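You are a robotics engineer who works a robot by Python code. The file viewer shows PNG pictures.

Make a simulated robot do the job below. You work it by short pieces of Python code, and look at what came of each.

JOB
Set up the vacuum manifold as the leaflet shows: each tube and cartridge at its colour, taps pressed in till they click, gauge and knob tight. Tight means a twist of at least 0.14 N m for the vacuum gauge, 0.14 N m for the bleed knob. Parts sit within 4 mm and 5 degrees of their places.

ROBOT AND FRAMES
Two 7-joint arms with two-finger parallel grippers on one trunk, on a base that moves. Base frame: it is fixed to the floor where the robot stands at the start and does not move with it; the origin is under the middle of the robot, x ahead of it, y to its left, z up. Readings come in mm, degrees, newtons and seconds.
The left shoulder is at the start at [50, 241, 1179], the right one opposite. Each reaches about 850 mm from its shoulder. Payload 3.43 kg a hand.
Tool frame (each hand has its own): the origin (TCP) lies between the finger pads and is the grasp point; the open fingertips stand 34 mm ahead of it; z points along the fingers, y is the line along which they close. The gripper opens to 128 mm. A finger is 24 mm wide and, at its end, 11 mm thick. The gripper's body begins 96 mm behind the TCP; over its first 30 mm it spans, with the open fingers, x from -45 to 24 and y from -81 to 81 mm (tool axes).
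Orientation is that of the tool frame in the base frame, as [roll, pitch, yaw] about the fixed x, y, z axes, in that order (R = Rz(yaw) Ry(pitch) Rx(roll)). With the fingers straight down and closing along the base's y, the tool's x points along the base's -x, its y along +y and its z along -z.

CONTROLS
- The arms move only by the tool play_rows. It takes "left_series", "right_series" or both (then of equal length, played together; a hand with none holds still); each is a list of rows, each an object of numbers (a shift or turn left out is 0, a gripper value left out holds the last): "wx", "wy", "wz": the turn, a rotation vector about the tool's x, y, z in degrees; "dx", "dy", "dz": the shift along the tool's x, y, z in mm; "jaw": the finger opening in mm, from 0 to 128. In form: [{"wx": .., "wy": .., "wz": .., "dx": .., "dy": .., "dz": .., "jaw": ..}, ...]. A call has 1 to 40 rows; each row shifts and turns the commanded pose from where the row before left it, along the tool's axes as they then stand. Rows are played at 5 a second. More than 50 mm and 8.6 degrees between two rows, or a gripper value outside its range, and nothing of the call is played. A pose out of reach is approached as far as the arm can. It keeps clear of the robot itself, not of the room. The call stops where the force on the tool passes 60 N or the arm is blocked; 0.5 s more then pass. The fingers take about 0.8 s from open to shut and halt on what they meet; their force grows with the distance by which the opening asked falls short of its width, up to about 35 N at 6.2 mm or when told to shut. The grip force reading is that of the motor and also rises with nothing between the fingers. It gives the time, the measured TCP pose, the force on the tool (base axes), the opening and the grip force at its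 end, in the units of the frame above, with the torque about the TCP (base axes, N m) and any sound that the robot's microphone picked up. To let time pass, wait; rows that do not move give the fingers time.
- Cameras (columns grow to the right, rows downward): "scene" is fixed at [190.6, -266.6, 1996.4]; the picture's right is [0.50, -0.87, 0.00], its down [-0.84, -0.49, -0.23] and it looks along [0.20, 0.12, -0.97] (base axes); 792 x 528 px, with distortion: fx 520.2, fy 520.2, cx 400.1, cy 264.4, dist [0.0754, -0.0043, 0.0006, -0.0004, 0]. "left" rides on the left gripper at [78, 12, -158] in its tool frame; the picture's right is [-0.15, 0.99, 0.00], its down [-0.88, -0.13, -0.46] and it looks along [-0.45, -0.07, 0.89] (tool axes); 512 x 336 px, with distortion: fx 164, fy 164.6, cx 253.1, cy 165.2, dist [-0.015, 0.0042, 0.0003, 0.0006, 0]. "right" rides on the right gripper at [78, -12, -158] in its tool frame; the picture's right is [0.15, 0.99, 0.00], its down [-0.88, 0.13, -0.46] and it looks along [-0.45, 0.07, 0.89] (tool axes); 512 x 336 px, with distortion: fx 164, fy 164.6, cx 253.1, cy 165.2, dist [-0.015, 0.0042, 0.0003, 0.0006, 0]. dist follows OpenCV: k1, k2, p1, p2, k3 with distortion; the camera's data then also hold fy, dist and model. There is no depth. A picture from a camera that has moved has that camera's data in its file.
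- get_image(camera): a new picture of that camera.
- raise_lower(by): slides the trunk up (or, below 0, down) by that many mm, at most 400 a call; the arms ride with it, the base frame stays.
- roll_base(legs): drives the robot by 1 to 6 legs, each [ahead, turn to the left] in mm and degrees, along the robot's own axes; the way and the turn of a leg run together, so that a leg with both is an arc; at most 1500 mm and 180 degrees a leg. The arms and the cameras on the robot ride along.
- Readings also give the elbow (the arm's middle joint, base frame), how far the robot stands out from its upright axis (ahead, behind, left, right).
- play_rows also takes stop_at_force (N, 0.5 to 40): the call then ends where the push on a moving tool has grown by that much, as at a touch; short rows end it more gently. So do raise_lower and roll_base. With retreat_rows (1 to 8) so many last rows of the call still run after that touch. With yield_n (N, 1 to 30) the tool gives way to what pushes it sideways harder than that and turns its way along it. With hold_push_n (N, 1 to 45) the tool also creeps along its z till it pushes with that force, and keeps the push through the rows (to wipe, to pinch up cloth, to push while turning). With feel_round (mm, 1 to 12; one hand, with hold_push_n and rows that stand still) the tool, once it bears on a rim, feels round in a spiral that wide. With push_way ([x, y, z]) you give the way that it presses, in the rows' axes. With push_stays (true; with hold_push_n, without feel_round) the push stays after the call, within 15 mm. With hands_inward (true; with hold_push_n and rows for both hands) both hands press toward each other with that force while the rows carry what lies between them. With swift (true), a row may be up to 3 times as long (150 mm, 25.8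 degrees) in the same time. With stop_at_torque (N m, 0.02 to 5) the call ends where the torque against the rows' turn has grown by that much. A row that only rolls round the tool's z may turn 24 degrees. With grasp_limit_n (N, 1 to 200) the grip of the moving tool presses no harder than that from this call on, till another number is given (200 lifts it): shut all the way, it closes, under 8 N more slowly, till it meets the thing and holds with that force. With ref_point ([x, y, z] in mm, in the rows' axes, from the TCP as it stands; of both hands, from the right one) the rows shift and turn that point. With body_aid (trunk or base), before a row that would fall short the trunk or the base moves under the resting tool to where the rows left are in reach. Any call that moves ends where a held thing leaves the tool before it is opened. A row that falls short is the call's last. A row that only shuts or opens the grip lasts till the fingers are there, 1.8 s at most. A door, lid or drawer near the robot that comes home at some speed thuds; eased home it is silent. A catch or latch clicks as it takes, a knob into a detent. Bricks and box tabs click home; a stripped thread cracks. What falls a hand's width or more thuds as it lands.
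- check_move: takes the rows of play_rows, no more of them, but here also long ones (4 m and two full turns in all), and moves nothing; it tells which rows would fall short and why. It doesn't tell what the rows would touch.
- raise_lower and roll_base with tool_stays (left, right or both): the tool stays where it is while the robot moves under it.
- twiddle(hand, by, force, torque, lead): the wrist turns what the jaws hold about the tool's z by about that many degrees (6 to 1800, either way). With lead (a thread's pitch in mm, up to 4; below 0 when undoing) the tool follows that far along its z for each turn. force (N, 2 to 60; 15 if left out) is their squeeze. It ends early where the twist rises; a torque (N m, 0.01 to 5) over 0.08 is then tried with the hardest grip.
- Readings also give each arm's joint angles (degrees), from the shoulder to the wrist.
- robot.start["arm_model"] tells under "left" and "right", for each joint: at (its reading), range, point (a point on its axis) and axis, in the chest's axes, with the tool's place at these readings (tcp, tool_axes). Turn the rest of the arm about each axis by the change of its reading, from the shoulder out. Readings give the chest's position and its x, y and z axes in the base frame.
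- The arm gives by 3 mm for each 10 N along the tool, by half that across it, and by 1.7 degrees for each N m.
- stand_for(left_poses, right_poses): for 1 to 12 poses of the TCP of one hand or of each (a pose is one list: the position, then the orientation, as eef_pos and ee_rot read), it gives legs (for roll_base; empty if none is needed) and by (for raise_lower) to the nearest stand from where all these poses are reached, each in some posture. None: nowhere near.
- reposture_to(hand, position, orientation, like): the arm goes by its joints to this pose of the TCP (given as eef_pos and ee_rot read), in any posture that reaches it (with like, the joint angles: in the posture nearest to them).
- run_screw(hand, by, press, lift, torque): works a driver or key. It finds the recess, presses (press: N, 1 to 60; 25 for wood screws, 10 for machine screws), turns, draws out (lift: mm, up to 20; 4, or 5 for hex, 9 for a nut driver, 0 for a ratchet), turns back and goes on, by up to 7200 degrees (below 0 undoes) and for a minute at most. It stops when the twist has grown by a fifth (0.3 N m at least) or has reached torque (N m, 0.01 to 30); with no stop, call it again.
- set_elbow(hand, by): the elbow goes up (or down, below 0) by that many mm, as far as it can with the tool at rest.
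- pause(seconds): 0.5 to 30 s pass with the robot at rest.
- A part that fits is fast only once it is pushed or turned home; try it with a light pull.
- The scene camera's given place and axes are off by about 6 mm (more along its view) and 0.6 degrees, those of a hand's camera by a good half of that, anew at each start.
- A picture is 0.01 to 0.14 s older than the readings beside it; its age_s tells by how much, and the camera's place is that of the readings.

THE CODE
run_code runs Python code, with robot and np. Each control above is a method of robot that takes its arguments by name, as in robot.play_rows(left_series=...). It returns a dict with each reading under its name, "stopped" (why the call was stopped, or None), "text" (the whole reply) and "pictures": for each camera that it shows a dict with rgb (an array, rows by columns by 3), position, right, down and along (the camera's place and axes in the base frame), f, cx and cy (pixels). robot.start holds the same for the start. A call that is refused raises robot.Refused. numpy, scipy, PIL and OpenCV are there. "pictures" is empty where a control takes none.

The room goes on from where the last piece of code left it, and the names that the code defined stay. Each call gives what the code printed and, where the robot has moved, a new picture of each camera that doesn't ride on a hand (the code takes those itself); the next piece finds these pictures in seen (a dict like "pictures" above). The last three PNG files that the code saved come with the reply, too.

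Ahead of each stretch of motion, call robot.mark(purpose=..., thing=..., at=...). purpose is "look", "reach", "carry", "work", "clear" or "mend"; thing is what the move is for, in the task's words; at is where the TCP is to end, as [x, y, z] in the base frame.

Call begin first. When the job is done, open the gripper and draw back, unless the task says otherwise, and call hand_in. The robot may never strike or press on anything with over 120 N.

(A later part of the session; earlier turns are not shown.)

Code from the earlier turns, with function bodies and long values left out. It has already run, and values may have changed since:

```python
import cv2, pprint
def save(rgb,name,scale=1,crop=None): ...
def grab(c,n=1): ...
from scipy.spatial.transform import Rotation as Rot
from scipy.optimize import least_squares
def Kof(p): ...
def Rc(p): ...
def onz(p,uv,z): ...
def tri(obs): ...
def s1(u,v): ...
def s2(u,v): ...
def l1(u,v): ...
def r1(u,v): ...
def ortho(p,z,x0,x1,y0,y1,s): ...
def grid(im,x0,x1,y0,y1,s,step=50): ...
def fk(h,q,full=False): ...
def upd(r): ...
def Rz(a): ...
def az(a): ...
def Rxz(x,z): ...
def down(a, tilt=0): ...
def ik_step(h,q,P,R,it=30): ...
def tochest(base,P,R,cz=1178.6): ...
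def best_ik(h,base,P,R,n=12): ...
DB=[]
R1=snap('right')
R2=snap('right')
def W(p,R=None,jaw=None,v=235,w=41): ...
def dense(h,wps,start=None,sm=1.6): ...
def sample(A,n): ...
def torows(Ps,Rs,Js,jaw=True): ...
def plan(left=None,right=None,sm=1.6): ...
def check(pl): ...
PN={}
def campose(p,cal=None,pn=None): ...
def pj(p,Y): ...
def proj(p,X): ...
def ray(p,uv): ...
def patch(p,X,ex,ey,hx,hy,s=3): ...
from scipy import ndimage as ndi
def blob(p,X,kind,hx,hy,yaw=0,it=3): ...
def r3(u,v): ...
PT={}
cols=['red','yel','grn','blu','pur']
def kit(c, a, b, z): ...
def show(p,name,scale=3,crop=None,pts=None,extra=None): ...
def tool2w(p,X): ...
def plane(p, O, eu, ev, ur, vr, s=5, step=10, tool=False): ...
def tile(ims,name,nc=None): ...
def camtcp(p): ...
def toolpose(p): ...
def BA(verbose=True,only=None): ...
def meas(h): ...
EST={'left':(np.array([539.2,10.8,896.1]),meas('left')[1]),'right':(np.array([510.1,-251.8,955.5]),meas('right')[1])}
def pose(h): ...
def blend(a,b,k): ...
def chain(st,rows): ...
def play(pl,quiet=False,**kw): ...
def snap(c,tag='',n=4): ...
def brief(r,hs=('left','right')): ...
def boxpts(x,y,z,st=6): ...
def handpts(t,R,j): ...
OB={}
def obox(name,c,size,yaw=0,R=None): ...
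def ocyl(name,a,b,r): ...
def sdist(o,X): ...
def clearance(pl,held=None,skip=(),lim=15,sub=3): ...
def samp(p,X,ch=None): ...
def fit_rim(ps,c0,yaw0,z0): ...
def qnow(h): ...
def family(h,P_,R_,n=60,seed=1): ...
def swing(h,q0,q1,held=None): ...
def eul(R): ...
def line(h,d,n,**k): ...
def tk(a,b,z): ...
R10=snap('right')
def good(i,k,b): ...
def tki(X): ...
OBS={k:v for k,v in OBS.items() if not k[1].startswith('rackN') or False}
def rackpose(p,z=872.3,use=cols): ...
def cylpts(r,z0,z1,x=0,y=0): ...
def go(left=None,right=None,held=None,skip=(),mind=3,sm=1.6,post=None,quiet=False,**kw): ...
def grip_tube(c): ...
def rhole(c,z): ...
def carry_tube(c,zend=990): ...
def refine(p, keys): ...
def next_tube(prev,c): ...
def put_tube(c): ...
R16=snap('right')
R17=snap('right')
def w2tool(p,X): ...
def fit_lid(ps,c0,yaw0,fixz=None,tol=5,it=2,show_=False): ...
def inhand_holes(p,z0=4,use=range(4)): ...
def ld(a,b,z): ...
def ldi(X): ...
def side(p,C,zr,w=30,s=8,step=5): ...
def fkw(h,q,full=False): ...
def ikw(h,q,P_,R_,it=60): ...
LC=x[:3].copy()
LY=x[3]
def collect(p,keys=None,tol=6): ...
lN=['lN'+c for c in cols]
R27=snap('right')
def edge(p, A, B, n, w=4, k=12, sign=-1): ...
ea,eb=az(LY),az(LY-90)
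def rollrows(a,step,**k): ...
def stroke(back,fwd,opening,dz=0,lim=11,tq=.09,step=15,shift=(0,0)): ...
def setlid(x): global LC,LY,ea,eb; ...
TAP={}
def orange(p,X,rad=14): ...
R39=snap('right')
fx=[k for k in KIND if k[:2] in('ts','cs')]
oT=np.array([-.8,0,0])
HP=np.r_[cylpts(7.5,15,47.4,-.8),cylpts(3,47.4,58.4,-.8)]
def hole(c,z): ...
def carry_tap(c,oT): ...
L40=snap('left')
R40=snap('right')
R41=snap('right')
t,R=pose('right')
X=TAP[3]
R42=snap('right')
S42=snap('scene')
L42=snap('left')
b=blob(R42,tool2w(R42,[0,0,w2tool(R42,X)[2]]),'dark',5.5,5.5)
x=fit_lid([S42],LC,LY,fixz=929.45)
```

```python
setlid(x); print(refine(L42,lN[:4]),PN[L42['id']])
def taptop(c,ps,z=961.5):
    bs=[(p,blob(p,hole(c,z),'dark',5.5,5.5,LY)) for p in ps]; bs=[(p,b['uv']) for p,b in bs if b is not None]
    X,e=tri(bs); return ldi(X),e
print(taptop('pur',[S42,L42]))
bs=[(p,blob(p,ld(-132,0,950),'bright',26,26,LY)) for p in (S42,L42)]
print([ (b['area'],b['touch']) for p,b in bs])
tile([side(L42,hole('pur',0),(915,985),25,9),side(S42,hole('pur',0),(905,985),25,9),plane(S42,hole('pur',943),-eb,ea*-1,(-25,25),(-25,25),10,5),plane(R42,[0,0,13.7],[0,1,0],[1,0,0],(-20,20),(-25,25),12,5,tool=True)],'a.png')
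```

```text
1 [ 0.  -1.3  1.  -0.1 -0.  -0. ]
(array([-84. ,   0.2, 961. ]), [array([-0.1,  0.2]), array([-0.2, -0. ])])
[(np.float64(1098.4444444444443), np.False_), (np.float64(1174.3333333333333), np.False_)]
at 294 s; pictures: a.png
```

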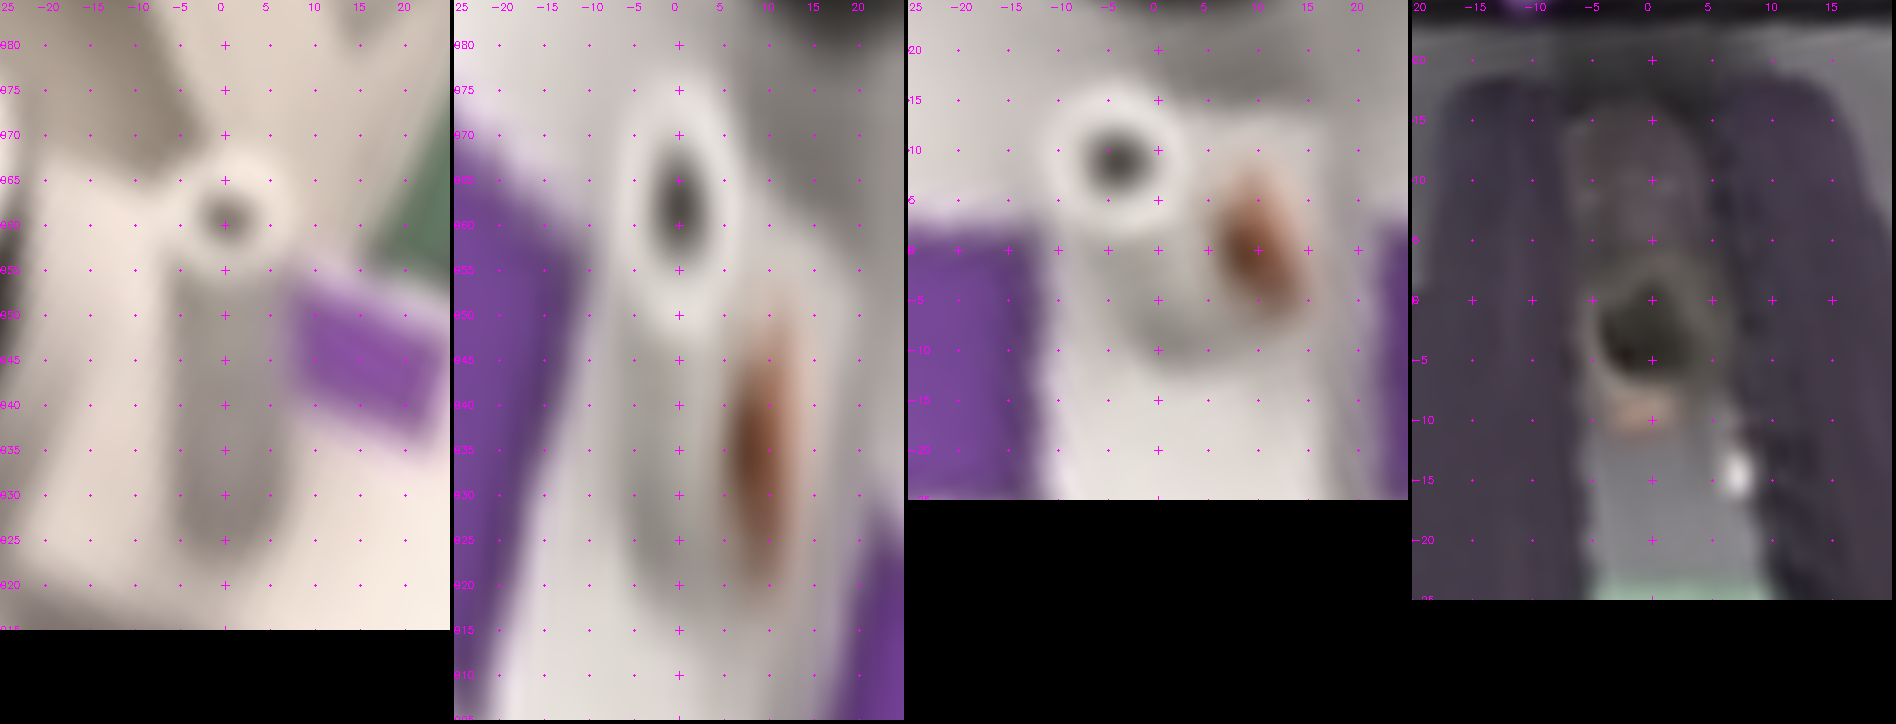

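```python
def refine(p,keys,tol=4):
    n=0
    for it in range(2):
        got=[k for k in collect(p,keys,tol=tol) if good(p['id'],k,OBS[(p['id'],k)])]
        if not got: return 0
        X=np.array([PT[k] for k in got]); uv=np.array([OBS[(p['id'],k)]['uv'] for k in got])
        def f(x):
            o,R=campose(p,None,x); return np.r_[((pj(p,(X-o)@R)-uv)/.1).ravel(),x/np.r_[[.7]*3,[.08]*3]]
        PN[p['id']]=least_squares(f,np.zeros(6),loss='soft_l1',f_scale=3).x
    for k in got: OBS.pop((p['id'],k)) if k.startswith('lN') else None
    return len(got)
OB.pop('tap3'); oT=np.array([-2.3,0,0]); HP=np.r_[cylpts(7.5,13.7,45.7,-2.3),cylpts(3,45.7,56.7,-2.3)]
def carry_tap(c,oT,ztip):
    t,R=pose('right'); Rn=down(LY-90); tgt=hole(c,929.45+5+ztip)-Rn@oT
    robot.mark(purpose='carry',thing='tap',at=[tgt[0],tgt[1],975])
    return go(right=[W(t+[0,0,28],R,v=70),W([510,-400,960],down(22)),W([tgt[0]-8,tgt[1]-70,1018],down(88)),W(tgt+[0,0,16],Rn,v=200),W(tgt,Rn,v=60)],held={'right':HP},skip=['ts'],sm=2)
r=carry_tap('blu',oT,56.7)
L43=snap('left');R43=snap('right')
print(refine(R43,lN[:3]),refine(L43,lN[:3]),PN[R43['id']],PN[L43['id']])
b=blob(R43,tool2w(R43,[-2,0,13.7]),'dark',5.5,5.5); print(w2tool(R43,b['X']),b['area'])
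print('tip by right picture',ldi(tool2w(R43,oT+[0,0,56.7])),'EST',ldi(EST['right'][0]+EST['right'][1]@(oT+[0,0,56.7])))
tile([plane(R43,[0,0,13.7],[0,1,0],[1,0,0],(-20,20),(-25,30),12,5,tool=True),side(L43,hole('blu',0),(915,1005),25,8)],'a.png')
```

```text
clear: {('right', 'table'): (10.4, 1), ('right', 'mat'): (4.1, 1), ('right', 'cpur'): (10.8, 1), ('right', 'ridge'): (5.1, 20)}
check: 20 rows; every row is in reach
right dev [-2.9  1.3  0. ]
right pos [577.8, 21.0, 991.2] rot [-179.9, 0.0, 99.8] F [-0.4, -0.3, 0.2] M [-0.02, -0.01, -0.01] w 13.3 gf 34.9 q [83.8, 20.2, -80.6, 85.8, -96.3, 96.8, -18.7]
3 3 [-0.2  0.1  0.2 -0.   0.   0. ] [-0.4 -1.1  1.7 -0.1  0.  -0. ]
[-2.  -0.1 13.7] 28.444444444444443
tip by right picture [-40.    1.6 934.9] EST [-40.9   0.9 934.6]
at 299 s; pictures: scene, a.png
```

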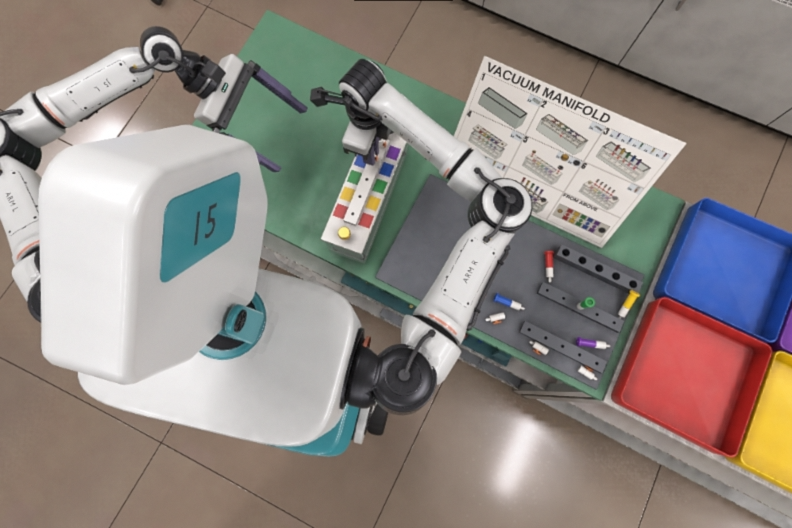

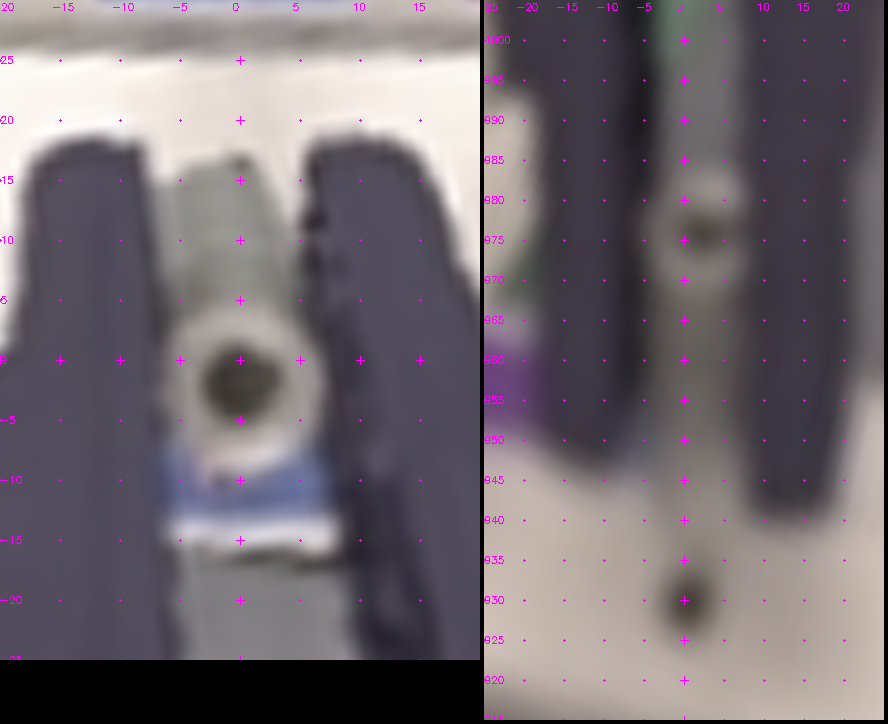

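```python
def insert(h,corr,gap,depth=11,over=3,thing='tap',first=6):
    rows=line(h,np.array(corr)+[0,0,-min(2,gap/2)],1)+line(h,[0,0,-(gap-min(2,gap/2)+first)],4)
    r=play({h+'_series':rows},stop_at_force=5)
    if r['stopped']: return r
    robot.mark(purpose='work',thing=thing,at=(pose(h)[0]-[0,0,depth-first]).tolist())
    return play({h+'_series':line(h,[0,0,-(depth-first+over)],4)+[{},{}]})
r=insert('right',ea*-2.0+eb*-1.8,5.4)
```

```text
right dev [-0.3 -0.3  1.9]
right pos [581.4, 18.6, 981.8] rot [-179.9, 0.0, 99.8] F [-0.2, -0.4, 0.2] M [0.01, 0.01, -0.02] w 13.3 gf 35.4 q [82.9, 20.5, -81.1, 85.6, -97.1, 95.8, -19.3]
right dev [-0.8  0.1  1.7]
right pos [580.8, 18.9, 974.2] rot [179.8, 0.0, 99.9] F [-0.4, 0.4, 4.1] M [-0.05, -0.08, 0.03] w 13.3 gf 35.2 q [82.3, 20.6, -81.5, 85.6, -97.7, 95.1, -19.4]
  > left_mean force: [0.15, -0.01, -0.1]
  > right_mean force: [-0.32, 0.38, 3.77]
  > heard: snap
at 302 s; pictures: scene
```

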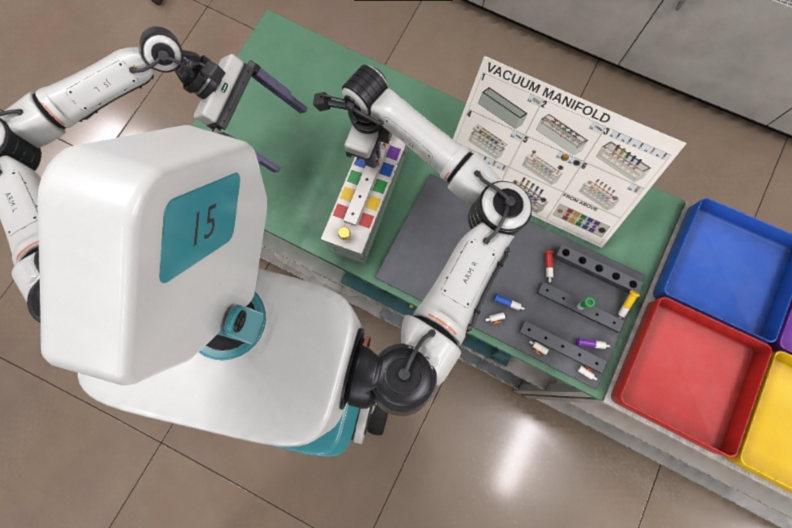

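```python
r=play({'right_series':[dict(dz=-1.5),dict(dz=-1.2),{},{},{}]})
R44=snap('right'); refine(R44,lN[:3]); print('body bottom',ldi(tool2w(R44,[-2,0,45.7])))
```

```text
right dev [-0.7 -0.1 -0.9]
right pos [580.9, 18.7, 974.3] rot [-180.0, 0.0, 99.9] F [-1.9, 2.7, -2.5] M [0.02, -0.11, 0.07] w 13.3 gf 35.1 q [82.3, 20.6, -81.5, 85.7, -97.6, 95.1, -19.5]
  > left_mean force: [0.3, 0.03, -0.01]
  > right_mean force: [-1.07, 2.25, -1.98]
body bottom [-42.5  -0.1 929.3]
at 303 s; pictures: scene
```

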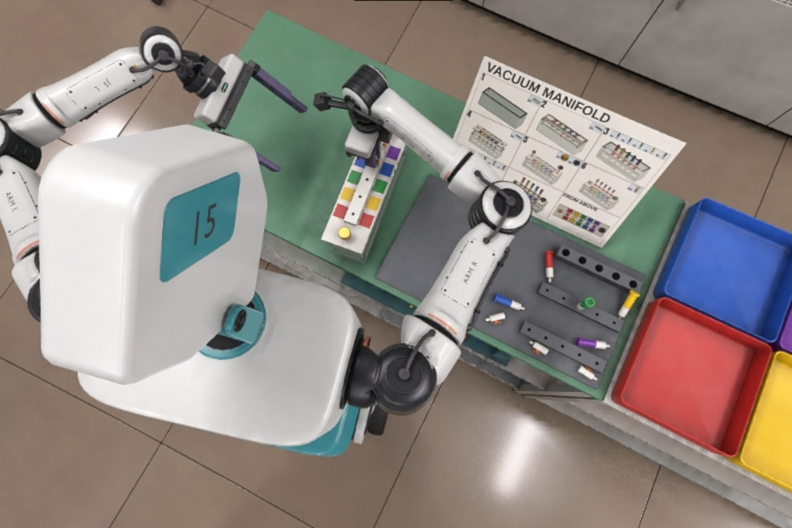

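```python
G0={'A':([425.3,-501,813.3],-93,183),'B':([427.5,-609,813.3],87,-3),'C':([438,-386,813.3],-45,225)}
views={'A':(S42,R2,R1,R39,R42,R17),'B':(S42,R2,R1,R39,R10,R17),'C':(S42,R2,R39,R42,R16,R27)}
ims=[]
for k,(c,a,h) in G0.items():
    for p in views[k]: ims.append(plane(p,c,az(a),az(a+90),(-32,24),(-22,22),5.4,5))
tile(ims,'a.png',6)
for k,(c,a,h) in G0.items():
    X=np.array(c)+az(h)*11-az(a)*4; bs=[(p,orange(p,X,16)[0]) for p in views[k] if not(k=='A' and p is R39)]
    Y,e=tri(bs); print(k,Y,Y-c,e)
print('bin',tri([(R17,r3(247,560)),(R42,r3(1062,640)),(R39,r3(1062,640))][:1]+[(S42,(615,399))]),tri([(R39,r3(1062,636)),(R42,r3(970,630)),(R17,r3(247,560))]))
```

```text
A [ 414.6 -496.4  815.3] [-10.7   4.6   2. ] [array([ 0.1, -0.2]), array([-0.3, -0.4]), array([-0.1, -0.3]), array([-0.6, -0.4]), array([ 0.4, -0. ])]
B [ 437.5 -609.7  817.4] [10.  -0.7  4.1] [array([-0.2, -0.6]), array([-2.9, -2.8]), array([-0.2,  0.2]), array([-1.4, -0.3]), array([ 0.8, -0.5]), array([ 0.7, -1. ])]
C [ 428.5 -390.5  813.4] [-9.5 -4.5  0.1] [array([ 0.2, -0. ]), array([-0.1,  0.1]), array([0.3, 0.2]), array([0. , 0.4]), array([ 0.2, -0.7]), array([-0.,  0.])]
bin (array([ 402.6, -677.8,  857.3]), [array([-1.3, -4.4]), array([3.7, 0.4])]) (array([ 404.9, -684.1,  860.1]), [array([-0.3, -0.3]), array([0.1, 0. ]), array([-0.2,  0.2])])
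at 303 s; pictures: a.png
```

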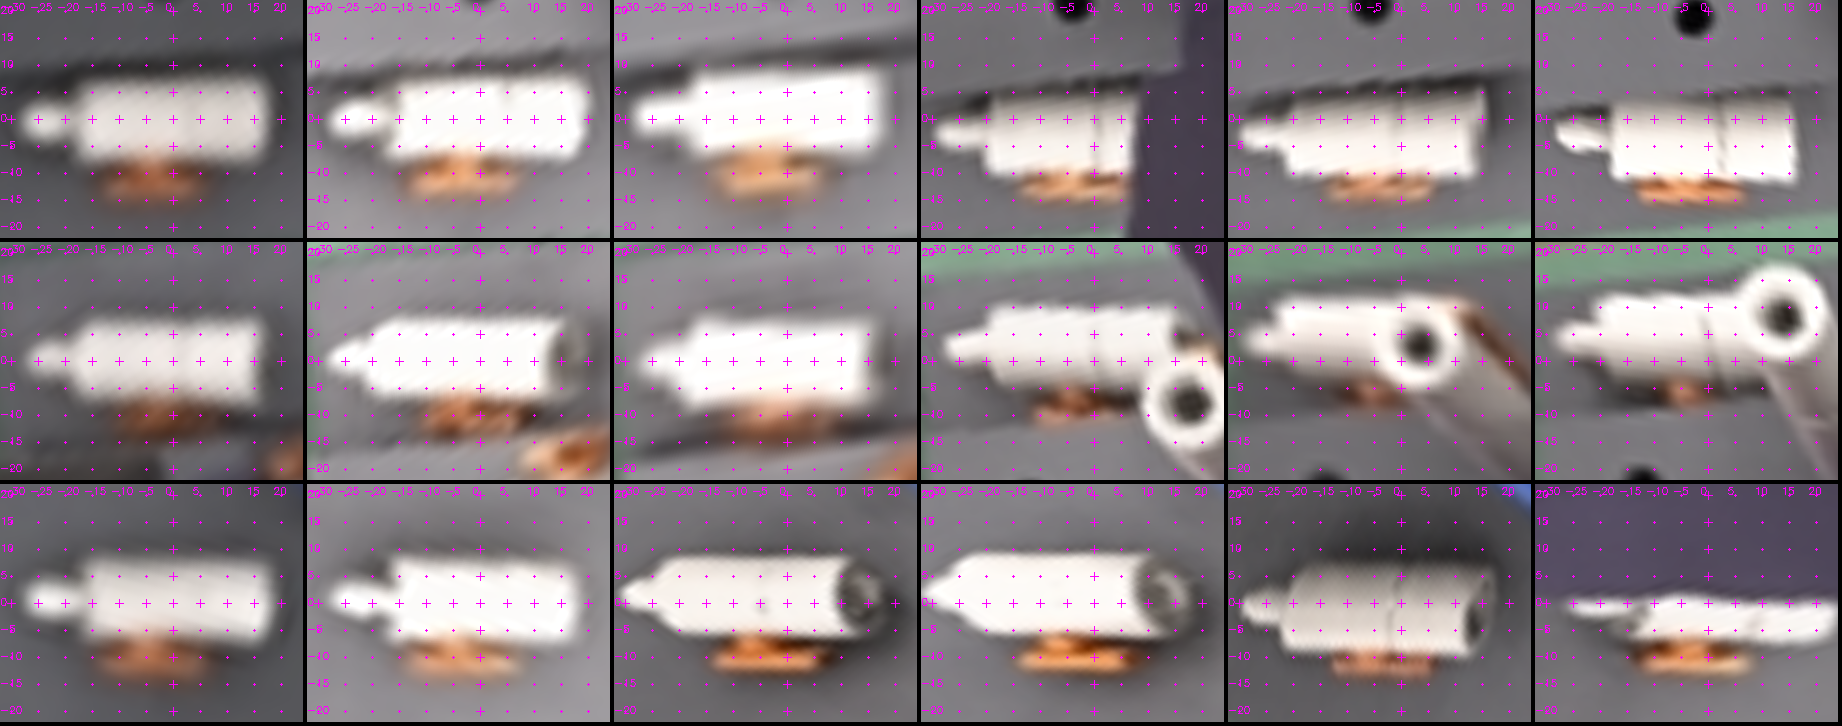

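```python
def hit_cyl(o,D,z0,z1,r):
    a=D[:,0]**2+D[:,1]**2+1e-12;b=o[0]*D[:,0]+o[1]*D[:,1];c=o[0]**2+o[1]**2-r*r;q=b*b-a*c
    t=(-b-np.sqrt(np.maximum(q,0)))/a; z=o[2]+t*D[:,2]; T=np.where((q>0)&(z>z0)&(z<z1),t,np.inf)
    N=np.c_[(o[:2]+t[:,None]*D[:,:2])/r,np.zeros(len(D))]
    for zc,s in((z0,-1),(z1,1)):
        t=(zc-o[2])/(D[:,2]+1e-12); m=(((o[:2]+t[:,None]*D[:,:2])**2).sum(1)<r*r)&(t<T); T=np.where(m,t,T); N[m]=[0,0,s]
    return T,N
def hit_box(o,D,lo,hi):
    t1=(np.array(lo)-o)/(D+1e-12);t2=(np.array(hi)-o)/(D+1e-12);tn=np.minimum(t1,t2);tf=np.maximum(t1,t2).min(1);k=tn.argmax(1);tn=tn.max(1)
    N=np.zeros_like(D);N[np.arange(len(D)),k]=-np.sign(D[np.arange(len(D)),k]); return np.where(tn<tf,tn,np.inf),N
# part frame: z along the axis (up), x toward the handle, origin at the body's bottom
TAPM=[('cyl',0,32,7,0),('cyl',-11,0,2.8,0),('cyl',31,32.05,3.2,1),('box',(10,-2,3),(13,2,22),2),('box',(6,-3,9.5),(10,3,15.5),2)]
def cartm(): return [('cyl',0,21,7.5,0),('cyl',-11,0,2.8,0),('cyl',21,59,7.5,2),('cyl',59,62,10.5,2)]
BLUR={'scene':.8,'left':1.0,'right':.55}
class View:
    def __init__(s,p,model,O,R,margin=4,ss=3,occ=None):
        X=[]
        for m in model:
            X+=list(cylpts(m[3],m[1],m[2])) if m[0]=='cyl' else list(boxpts(*zip(m[1],m[2])))
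        uv=proj(p,np.array(X)@R.T+O); H_,W_=p['rgb'].shape[:2]
        u0,v0=np.maximum(np.floor(uv.min(0)-margin-2),0).astype(int);u1,v1=np.minimum(np.ceil(uv.max(0)+margin+2),[W_,H_]).astype(int)
        s.box=(u0,v0,u1,v1); s.p=p; s.ss=ss; s.im=p['rgb'][v0:v1,u0:u1].astype(float)
        U,V=np.meshgrid(u0-.5+(np.arange((u1-u0)*ss)+.5)/ss,v0-.5+(np.arange((v1-v0)*ss)+.5)/ss); s.sh=U.shape
        n=cv2.undistortPoints(np.stack([U,V],-1).reshape(-1,1,2),Kof(p),np.array(p['dist'],float))[:,0]
        s.o,Rm=campose(p); s.D=np.c_[n,np.ones(len(n))]@Rm.T
        mk=np.zeros(s.im.shape[:2],np.uint8); cv2.fillConvexPoly(mk,cv2.convexHull((uv-[u0,v0]).round().astype(np.int32)),1); s.mask=ndi.binary_dilation(mk,iterations=margin)
        s.To=np.full(len(n),np.inf); s.No=np.zeros((len(n),3))
        for (Oo,Ro,lo,hi) in (occ or []):
            T,N=hit_box((s.o-Oo)@Ro,s.D@Ro,lo,hi); m=T<s.To; s.To[m]=T[m]; s.No[m]=N[m]@Ro.T
        yy,xx=np.mgrid[:s.im.shape[0],:s.im.shape[1]]; s.xy=np.stack([xx/xx.max()-.5,yy/yy.max()-.5],-1)
    def down(s,A):
        A=A.reshape(*s.sh,-1); A=ndi.gaussian_filter(A,(BLUR[s.p['cam']]*s.ss,)*2+(0,),mode='nearest')
        return A.reshape(s.sh[0]//s.ss,s.ss,s.sh[1]//s.ss,s.ss,-1).mean((1,3))
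    def render(s,model,O,R):
        o=(s.o-O)@R;D=s.D@R;T=s.To.copy();L=np.where(np.isfinite(T),3,-1);N=s.No.copy()
        for m in model:
            t,n=hit_cyl(o,D,*m[1:4]) if m[0]=='cyl' else hit_box(o,D,m[1],m[2])
            k=t<T;T[k]=t[k];L[k]=m[-1];N[k]=n[k]@R.T
        B=[L==-1,L==1]
        for l in(0,2,3): B+=[L==l]+[(L==l)*N[:,j] for j in range(3)]
        A=s.down(np.stack(B,-1).astype(np.float32)); A=np.concatenate([A,A[...,:1]*s.xy],-1); Am=A[s.mask]
        C=np.linalg.solve(Am.T@Am+.02*np.eye(A.shape[-1]),Am.T@s.im[s.mask]); s.fit=A@C; s.L=L.reshape(s.sh)
        e=(s.fit-s.im)[s.mask]; return np.c_[e.mean(1),(e-e.mean(1,keepdims=True))*1.3].ravel()
    def pic(s,h=200):
        k=max(1,int(h/s.im.shape[0])); up=lambda a: cv2.resize(np.clip(a,0,255).astype(np.uint8),None,fx=k,fy=k,interpolation=cv2.INTER_CUBIC)
        a=up(s.im); L=cv2.resize((s.L+1).astype(np.uint8),a.shape[1::-1],interpolation=cv2.INTER_NEAREST); ed=(np.diff(L,axis=0,append=L[-1:])!=0)|(np.diff(L,axis=1,append=L[:,-1:])!=0); a[ed]=[255,0,255]; return a
def fit_part(model,O,R,ps,free=(0,1,2,3,4,5),occ=None,piv=16,prior=(5,5,5,10,10,30),rounds=2,name='a.png',margin=3):
    O=np.array(O,float)
    def mk(x):
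        y=np.zeros(6);y[list(free)]=x; Rn=R@Rot.from_rotvec(y[3:],degrees=True).as_matrix(); return O+R@y[:3]+(R-Rn)@[0,0,piv],Rn
    x=np.zeros(len(free)); st=np.array([.3,.3,.3,1,1,2.5])[list(free)]; pr=np.array(prior)[list(free)]
    for rd in range(rounds):
        V=[View(p,model,*mk(x),margin=margin,occ=occ) for p in ps]
        def res(x):
            e=np.concatenate([v.render(model,*mk(x)) for v in V])/12; return np.r_[e/(1+e*e/4)**.25,x/pr]
        for it in range(6):
            r0=res(x); J=np.array([(res(x+d)-res(x-d))/(2*s_) for d,s_ in zip(np.diag(st),st)]).T; dx=-np.linalg.solve(J.T@J,J.T@r0)
            best=min([(float((res(x+a*dx)**2).sum()),a) for a in(0,.5,1,2)]); x=x+best[1]*dx
            if best[1]==0 or (np.abs(best[1]*dx)<st*.15).all(): break
    res(x)
    if name: tile([v.pic() for v in V],name,4)
    fit_part.pics=[v.pic() for v in V]
    return (*mk(x),np.sqrt(np.diag(np.linalg.inv(J.T@J))))
def angs(v): return round(float(np.degrees(np.arctan2(v[1],v[0]))),1),round(float(np.degrees(np.arcsin(v[2]/np.linalg.norm(v)))),1)
LT={}; pics=[]
for k,vs in (('A',(S42,R2,R1,R42)),('B',(S42,R2,R1,R39)),('C',(S42,R2,R39,R16))):
    c,a,h=G0[k]; Rp=Rxz(az(h)-[0,0,.2],az(a)); O=np.array(c)+[0,0,2.5]-az(a)*16
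    O,Rp,sd_=fit_part(TAPM,O,Rp,vs,name=None); LT[k]=(O,Rp); pics+=fit_part.pics
    print(k,'tip',O-11*Rp[:,2],'top',O+32*Rp[:,2],'axis',angs(Rp[:,2]),'handle',angs(Rp[:,0]),sd_)
tile(pics,'a.png',4)
```

```text
A tip [ 426.  -473.   816.1] top [ 424.4 -515.9  816.9] axis (-92.1, 1.0) handle (178.2, -14.6) [0.  0.1 0.1 0.2 0.2 0.7]
B tip [ 425.1 -633.7  816.3] top [ 427.9 -590.8  816.2] axis (86.3, -0.1) handle (-3.7, -6.4) [0.  0.1 0.1 0.2 0.1 0.9]
C tip [ 419.8 -366.3  815.4] top [ 449.8 -397.1  816.4] axis (-45.7, 1.4) handle (-135.3, -15.6) [0.  0.1 0.  0.1 0.1 0.5]
at 303 s; pictures: a.png
```

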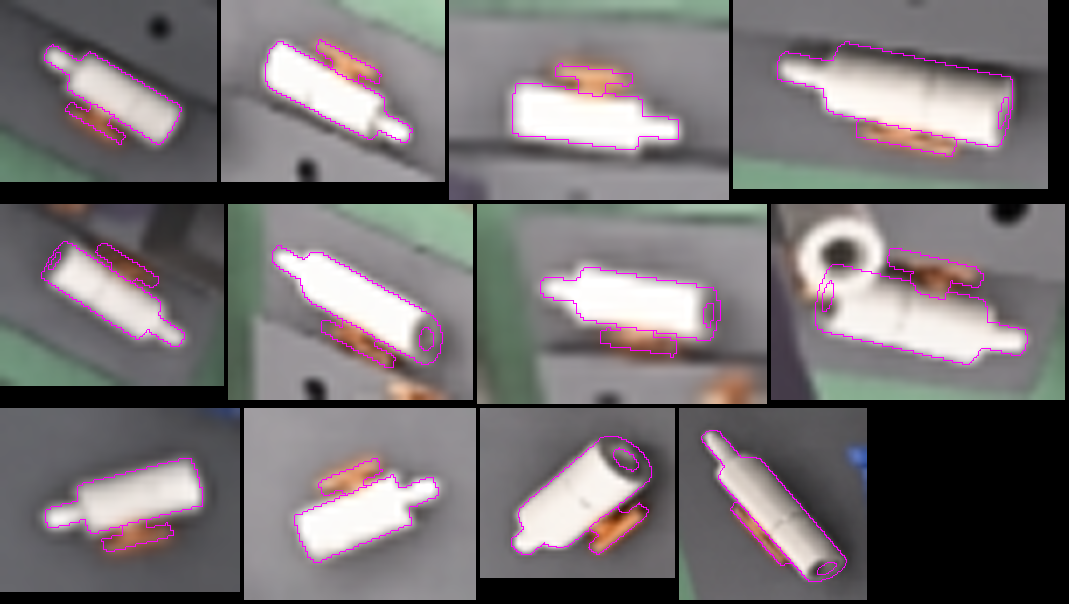

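```python
CM=cartm(); LCt={}; pics=[]
G1={'blu':([485,-422,814],[478,-362,818],(S42,R39,R42,R16)),'pur':([501,-620,814],[479,-566,818],(S42,R39,R42,R17)),
    'red':([582,-450,814],[637,-421,818],(S42,R10,R16,R17)),'yel':([584,-622,818],[638,-625,838],(S42,R2,R42,R17))}
for k,(b_,t_,vs) in G1.items():
    d=np.array(t_,float)-b_; Rp=Rxz([0,0,1],d)
    O,Rp,sd_=fit_part(CM,b_,Rp,vs,free=(0,1,2,3,4),piv=30,name=None,rounds=3); LCt[k]=(O,Rp); pics+=fit_part.pics
    print(k,'tip',O-11*Rp[:,2],'top',O+62*Rp[:,2],'axis',angs(Rp[:,2]))
tile(pics,'a.png',4)
```

```text
blu tip [ 485.3 -430.7  818.2] top [ 474.8 -358.5  816.8] axis (98.2, -1.1)
pur tip [ 503.8 -629.5  813.3] top [ 478.3 -561.8  822.4] axis (110.6, 7.2)
red tip [ 570.3 -452.6  814.1] top [ 634.  -417.4  821. ] axis (28.9, 5.4)
yel tip [ 578.4 -625.7  807.1] top [ 626.5 -612.9  860.4] axis (14.9, 46.9)
at 303 s; pictures: a.png
```

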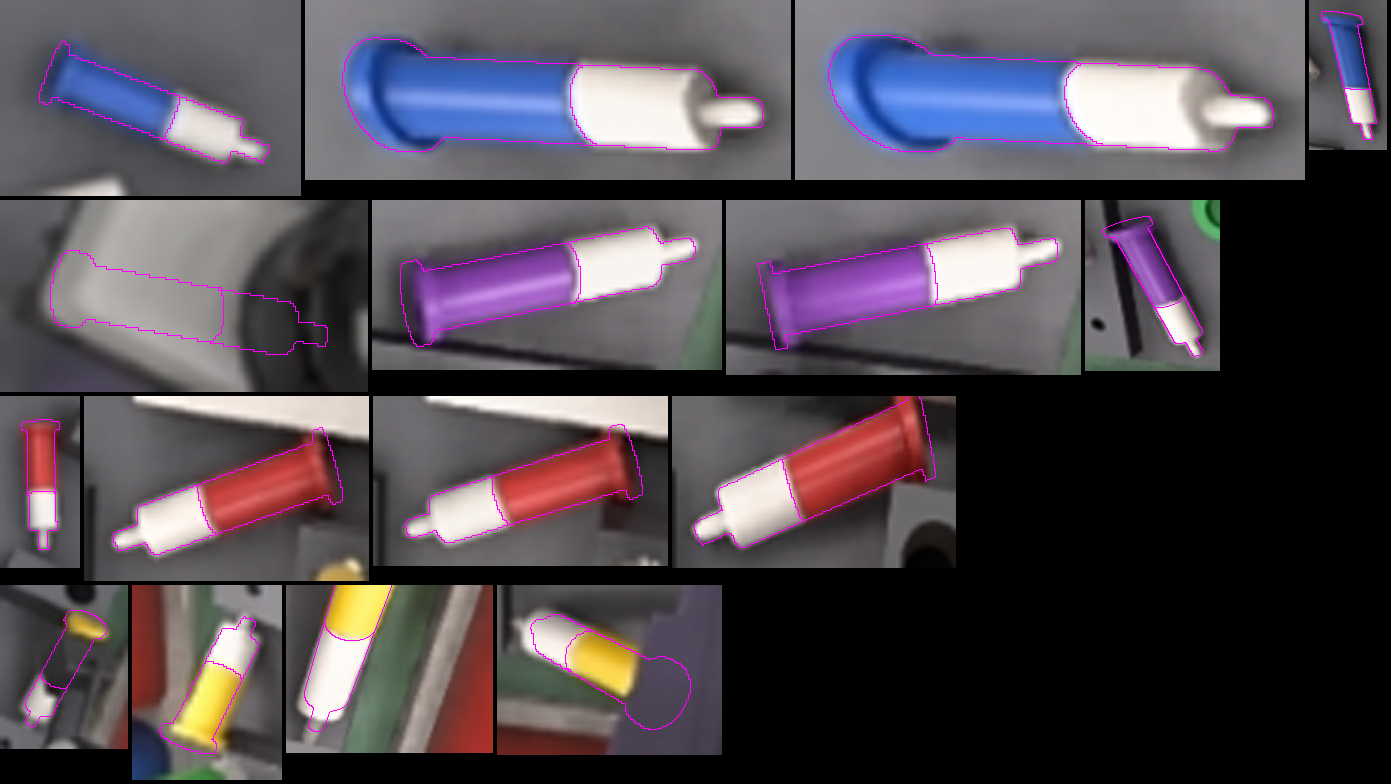

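```python
ZM=808.5; obox('mat',kit((536,-367),0,0,ZM-3),[290,545,6],2.7); obox('bin',[640,-912,830],[480,470,62],2.7)
for k in('blu','pur','red'):
    O,Rp=LCt[k]; ocyl('c'+k,O-11*Rp[:,2],O+57*Rp[:,2],7.8); ocyl('f'+k,O+57*Rp[:,2],O+61*Rp[:,2],10.7)
for k,(O,Rp) in LT.items(): ocyl('L'+k,O-11*Rp[:,2],O+32*Rp[:,2],7)
robot.mark(purpose='clear',thing='tap',at=[581,18.7,1015])
r=play({'right_series':[dict(dz=.7,jaw=25)]},quiet=True)
ocyl('Tblu',hole('blu',929),hole('blu',961.5),7)
def tapgrasp(k,dx=0):
    O,Rp=LT[k]; a=Rp[:,2]*[1,1,0]; a/=np.linalg.norm(a); aa=np.degrees(np.arctan2(a[1],a[0])); Rg=down(aa+90)
    C=O+10.5*Rp[:,2]; P_=np.array([C[0],C[1],844.3])+Rg[:,0]*dx; return P_,Rg
PHI=285.; HPt=np.array([500,70,1030.])
def leftpose(O,Rp,back=0,sc=16,ov=25):
    # left tool pose that holds the tap with part frame (O,Rp): z along the handle, x along the axis
    Rl=Rxz(Rp[:,2],Rp[:,0]); return O+sc*Rp[:,2]-(ov+back)*Rp[:,0],Rl
RpH=Rxz(az(PHI)*np.cos(np.radians(15))-[0,0,np.sin(np.radians(15))],az(PHI+90)); OH=HPt-10.5*RpH[:,2]
LW=leftpose(OH,RpH,back=75)
Pg,Rg=tapgrasp('C'); print(Pg,angs(Rg[:,0]),LW[0])
t,R=pose('right')
robot.mark(purpose='reach',thing='tap',at=Pg.tolist())
r=go(right=[W(t+[0,0,42],R,v=110),W([500,-250,975],down(65),jaw=54),W(Pg+[4,0,50],Rg),W(Pg+[0,0,24],Rg,v=90)],left=[W(LW[0],LW[1],jaw=30)])
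R45=snap('right');S45=snap('scene');L45=snap('left'); show(R45,'r.png'); show(L45,'l.png')
print(refine(R45,fx),PN.get(R45['id']),tool2w(R45,[0,0,0]),EST['right'][0])
```

```text
[ 434.8 -381.7  844.3] (44.3, 0.0) [ 480.3  164.7 1055.9]
clear: {('right', 'ridge'): (13.2, 1), ('right', 'Tpur'): (11.9, 2), ('right', 'Tblu'): (5.0, 2), ('right', 'cblu'): (12.2, 15), ('right', 'LC'): (12.3, 15)}
check: 15 rows; every row is in reach
!! deviates left [-0.6  0.7 10. ]
left dev [-0.6  0.7 10. ]
right dev [-0.1  0.4  2.2]
left pos [479.7, 165.4, 1065.9] rot [105.0, 0.0, 14.7] F [-0.1, -0.4, -0.2] M [0.0, -0.02, 0.01] w 35.2 gf 0.0 q [69.9, 61.6, -82.3, 102.3, -24.6, 50.2, 2.5]
right pos [434.7, -381.3, 870.5] rot [-179.9, -0.1, 44.3] F [0.0, 0.0, 0.1] M [0.01, 0.01, 0.02] w 53.9 gf 0.0 q [58.5, 102.1, -90.3, 132.3, -107.2, 62.8, 6.3]
4 [ 0.2 -0.3  0.2  0.  -0.   0. ] [ 434.8 -381.8  870.1] [ 434.7 -381.6  869.3]
at 307 s; pictures: scene, r.png, l.png
```

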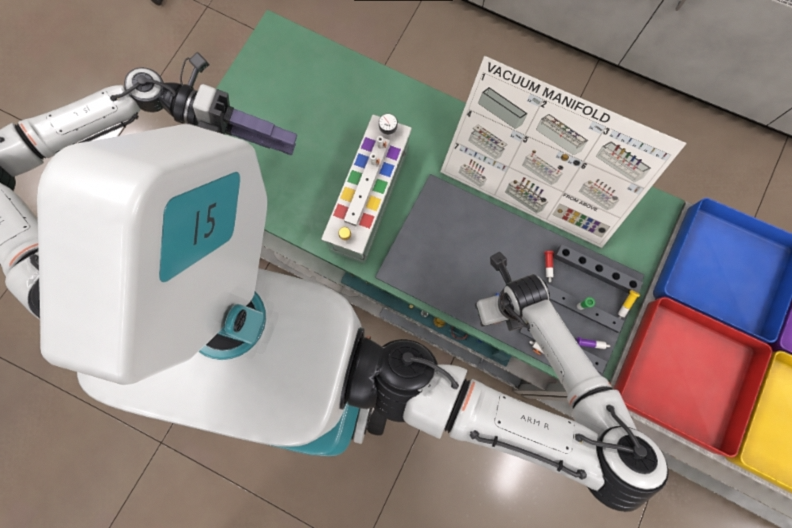

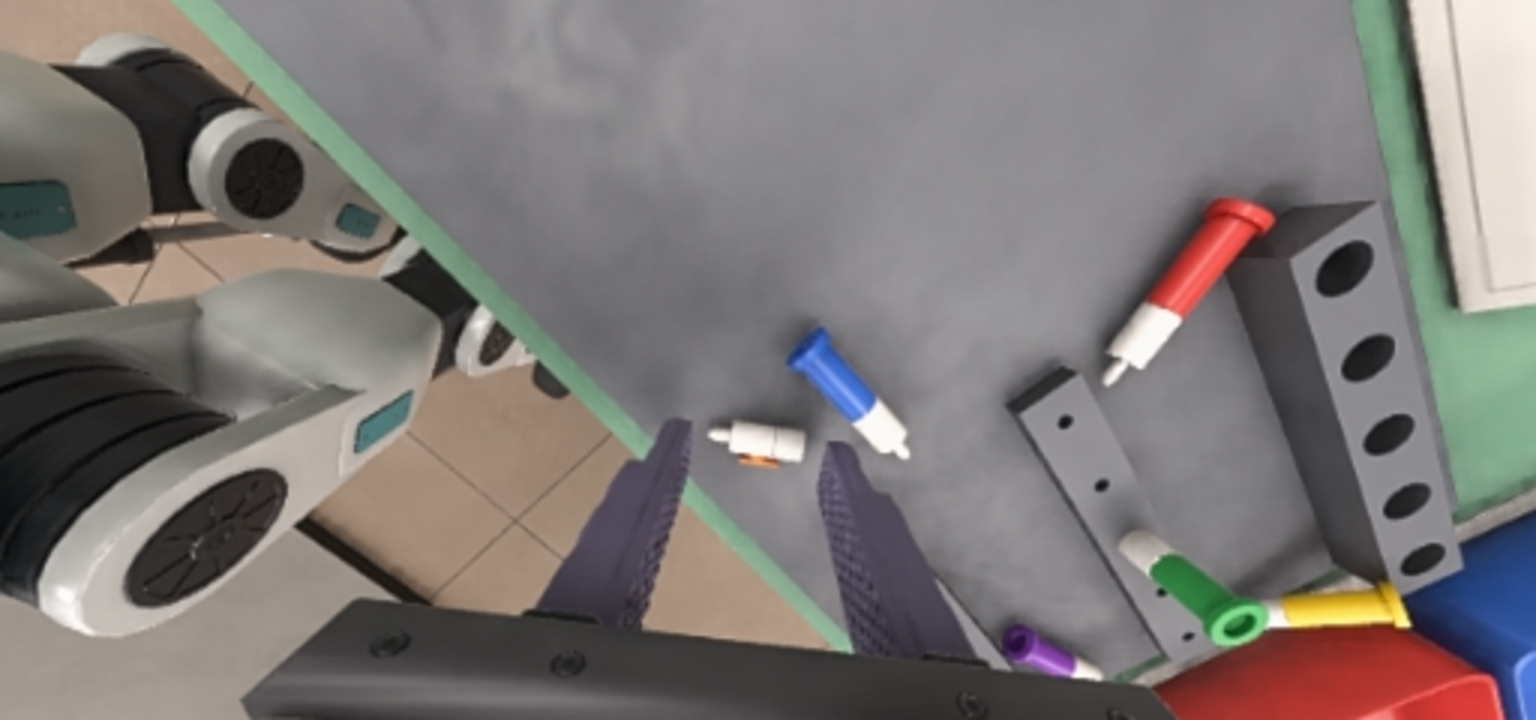

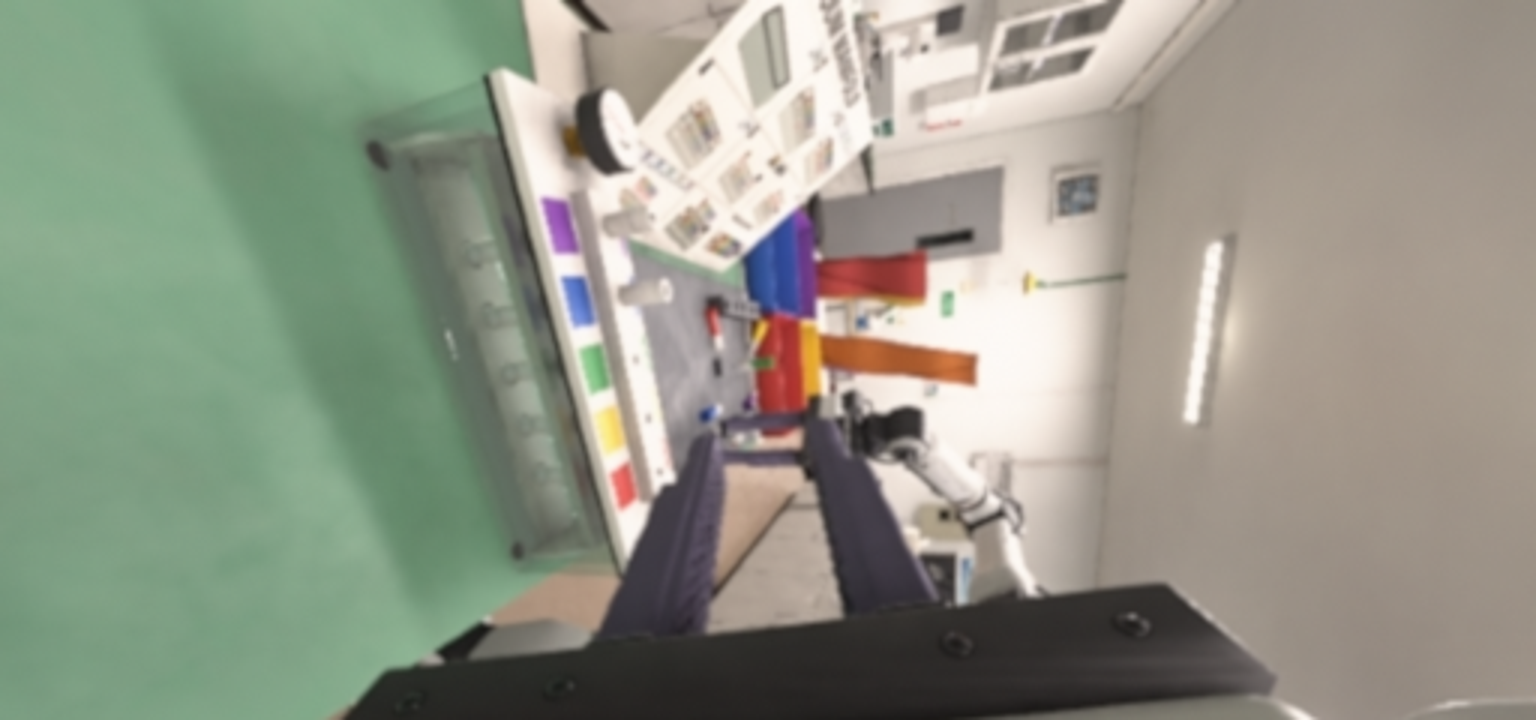

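```python
print([ (p['id'],p['tcp'][2],round(p['est'][2],1)) for p in DB[-22:] if p['cam']=='left' and 'est' in p])
_play=play
def play(pl,quiet=False,**kw):
    r=_play(pl,quiet=quiet,**kw)
    for h in EST:
        if h+'_series' not in pl and np.linalg.norm(r[h+'_force'])<3.5:
            m=meas(h); d=np.linalg.norm(m[0]-EST[h][0]); EST[h]=blend(EST[h],m,.15 if d<2.5 else .7)
    return r
def sync(p):
    # take the refined picture pose as the hand's estimate
    h=p['cam']; O=tool2w(p,[0,0,0]); A=tool2w(p,np.eye(3))-O; EST[h]=(O,A.T)
sync(R45)
O,Rp,_=fit_part(TAPM,*LT['C'],(S42,R2,R39,R45),name=None); LT['C']=(O,Rp); print(O+10.5*Rp[:,2],angs(Rp[:,2]),angs(Rp[:,0]))
Pg,Rg=tapgrasp('C')
r=go(right=[W(Pg+[0,0,10],Rg,v=70),W(Pg,Rg,v=45)],post=('right',[dict(jaw=0)]),grasp_limit_n=15,mind=1)
R46=snap('right'); print(refine(R46,fx),tool2w(R46,[0,0,0]))
tile([show(R46,None,8,(205,110,305,190))],'a.png')
```

```text
[(81, np.float64(1031.6), np.float64(1023.0)), (86, np.float64(1031.7), np.float64(1023.0)), (87, np.float64(1031.7), np.float64(1023.0)), (92, np.float64(1031.6), np.float64(1023.0)), (93, np.float64(1031.6), np.float64(1023.0)), (98, np.float64(1065.9), np.float64(1065.9))]
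[ 434.6 -381.7  816.2] (-45.8, 0.9) (-135.5, -16.7)
clear: {('right', 'cblu'): (3.3, 3), ('right', 'LC'): (5.2, 4), ('right', 'mat'): (1.8, 4), ('right', 'table'): (10.3, 4)}
check: 4 rows; every row is in reach
right dev [ 0.3  0.4 -0.8]
right pos [434.9, -381.3, 843.5] rot [179.5, 0.1, 44.2] F [-0.4, 0.3, -0.2] M [-0.02, 0.04, 0.0] w 42.5 gf 13.4 q [55.9, 99.0, -93.0, 130.0, -112.0, 59.3, 9.2]
3 [ 434.4 -381.7  843.7]
at 310 s; pictures: scene, a.png
```

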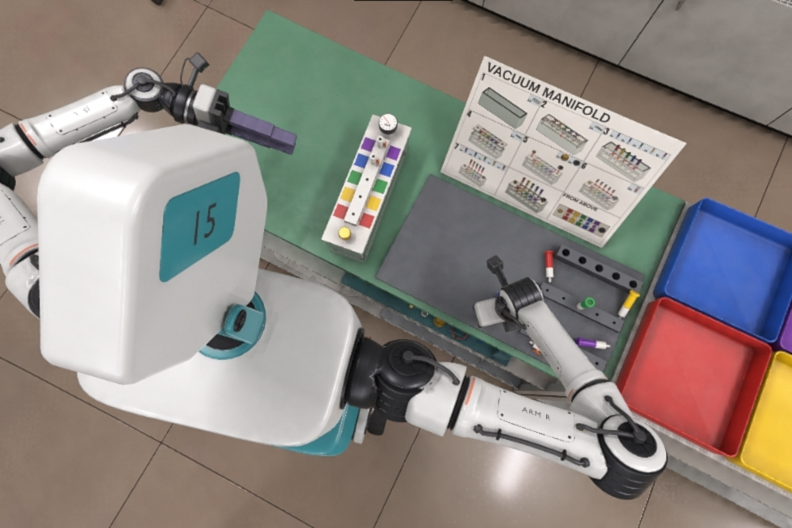

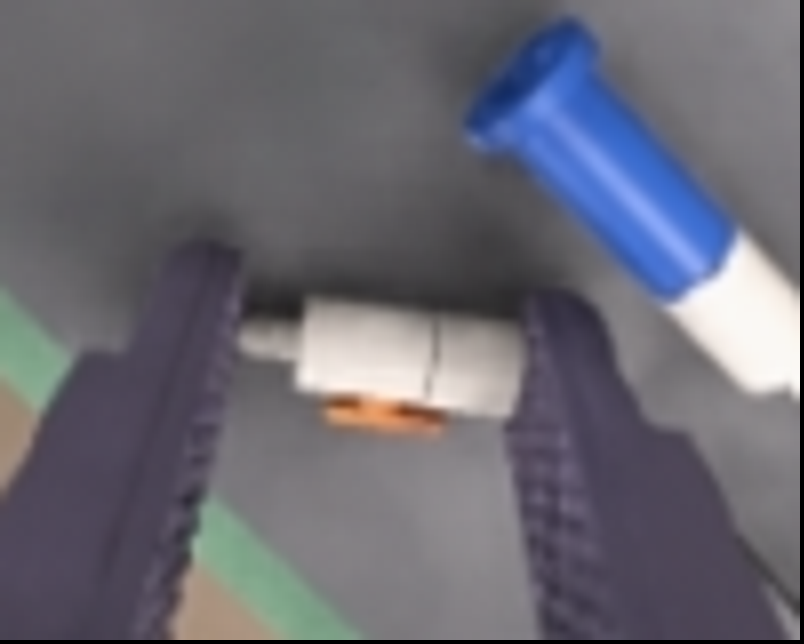

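```python
def fingers(p):
    O=tool2w(p,[0,0,0]); A=(tool2w(p,np.eye(3))-O).T; w=p['w']/2+.3
    return [(O,A,(-12,s*w if s>0 else s*(w+th),z0),(12,s*(w+th) if s>0 else s*w,z1)) for s in(1,-1) for th,z0,z1 in((10,-10,34),(16,-100,-10))]
def toolframe(p):
    O=tool2w(p,[0,0,0]); return O,(tool2w(p,np.eye(3))-O).T
def to_tool(p,O,Rp):
    t,A=toolframe(p); return A.T@(O-t),A.T@Rp
def from_tool(tp,loc):
    t,A=tp; return t+A@loc[0],A@loc[1]
inR=to_tool(R46,*LT['C']); print(inR[0],inR[1])
def to_handover(k):
    OB.pop('L'+k,None); t,R=pose('right'); Rh=down(PHI+180); P_=HPt+[0,0,27.5]; a0=angs(R[:,0])[0]%360
    robot.mark(purpose='carry',thing='tap',at=P_.tolist())
    am=a0+(PHI-180-a0)*.5
    return go(right=[W(t+[0,0,22],R,v=70),W([490,-260,1000],down(am),v=210),W(P_+[4,-40,0],Rh,v=210),W(P_,Rh,v=120)],sm=2.2,mind=0.5)
r=to_handover('C')
R47=snap('right');L47=snap('left'); show(R47,'r.png'); show(L47,'l.png')
print(refine(R47,lN[:3]),PN.get(R47['id']),refine(L47,lN[:3]),PN.get(L47['id']))
```

```text
[  0.2 -10.6  27.6] [[-1.   0.3 -0. ]
 [ 0.   0.   1. ]
 [ 0.3  1.  -0. ]]
clear: {('right', 'table'): (10.9, 1), ('right', 'mat'): (2.4, 1), ('right', 'cblu'): (6.5, 2), 'hands': (46.2, 18)}
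check: 18 rows; every row is in reach
right dev [-0.2  1.6 -1.7]
right pos [499.8, 71.6, 1055.8] rot [-179.8, 0.3, 104.9] F [0.2, -0.6, 0.0] M [0.02, 0.03, -0.04] w 42.6 gf 13.0 q [93.6, 11.6, -81.4, 90.5, -86.2, 99.6, -9.0]
2 [ 0.1  1.  -0.2  0.  -0.   0. ] 3 [-0.5  0.1 -0.   0.  -0.  -0. ]
at 314 s; pictures: scene, r.png, l.png
```

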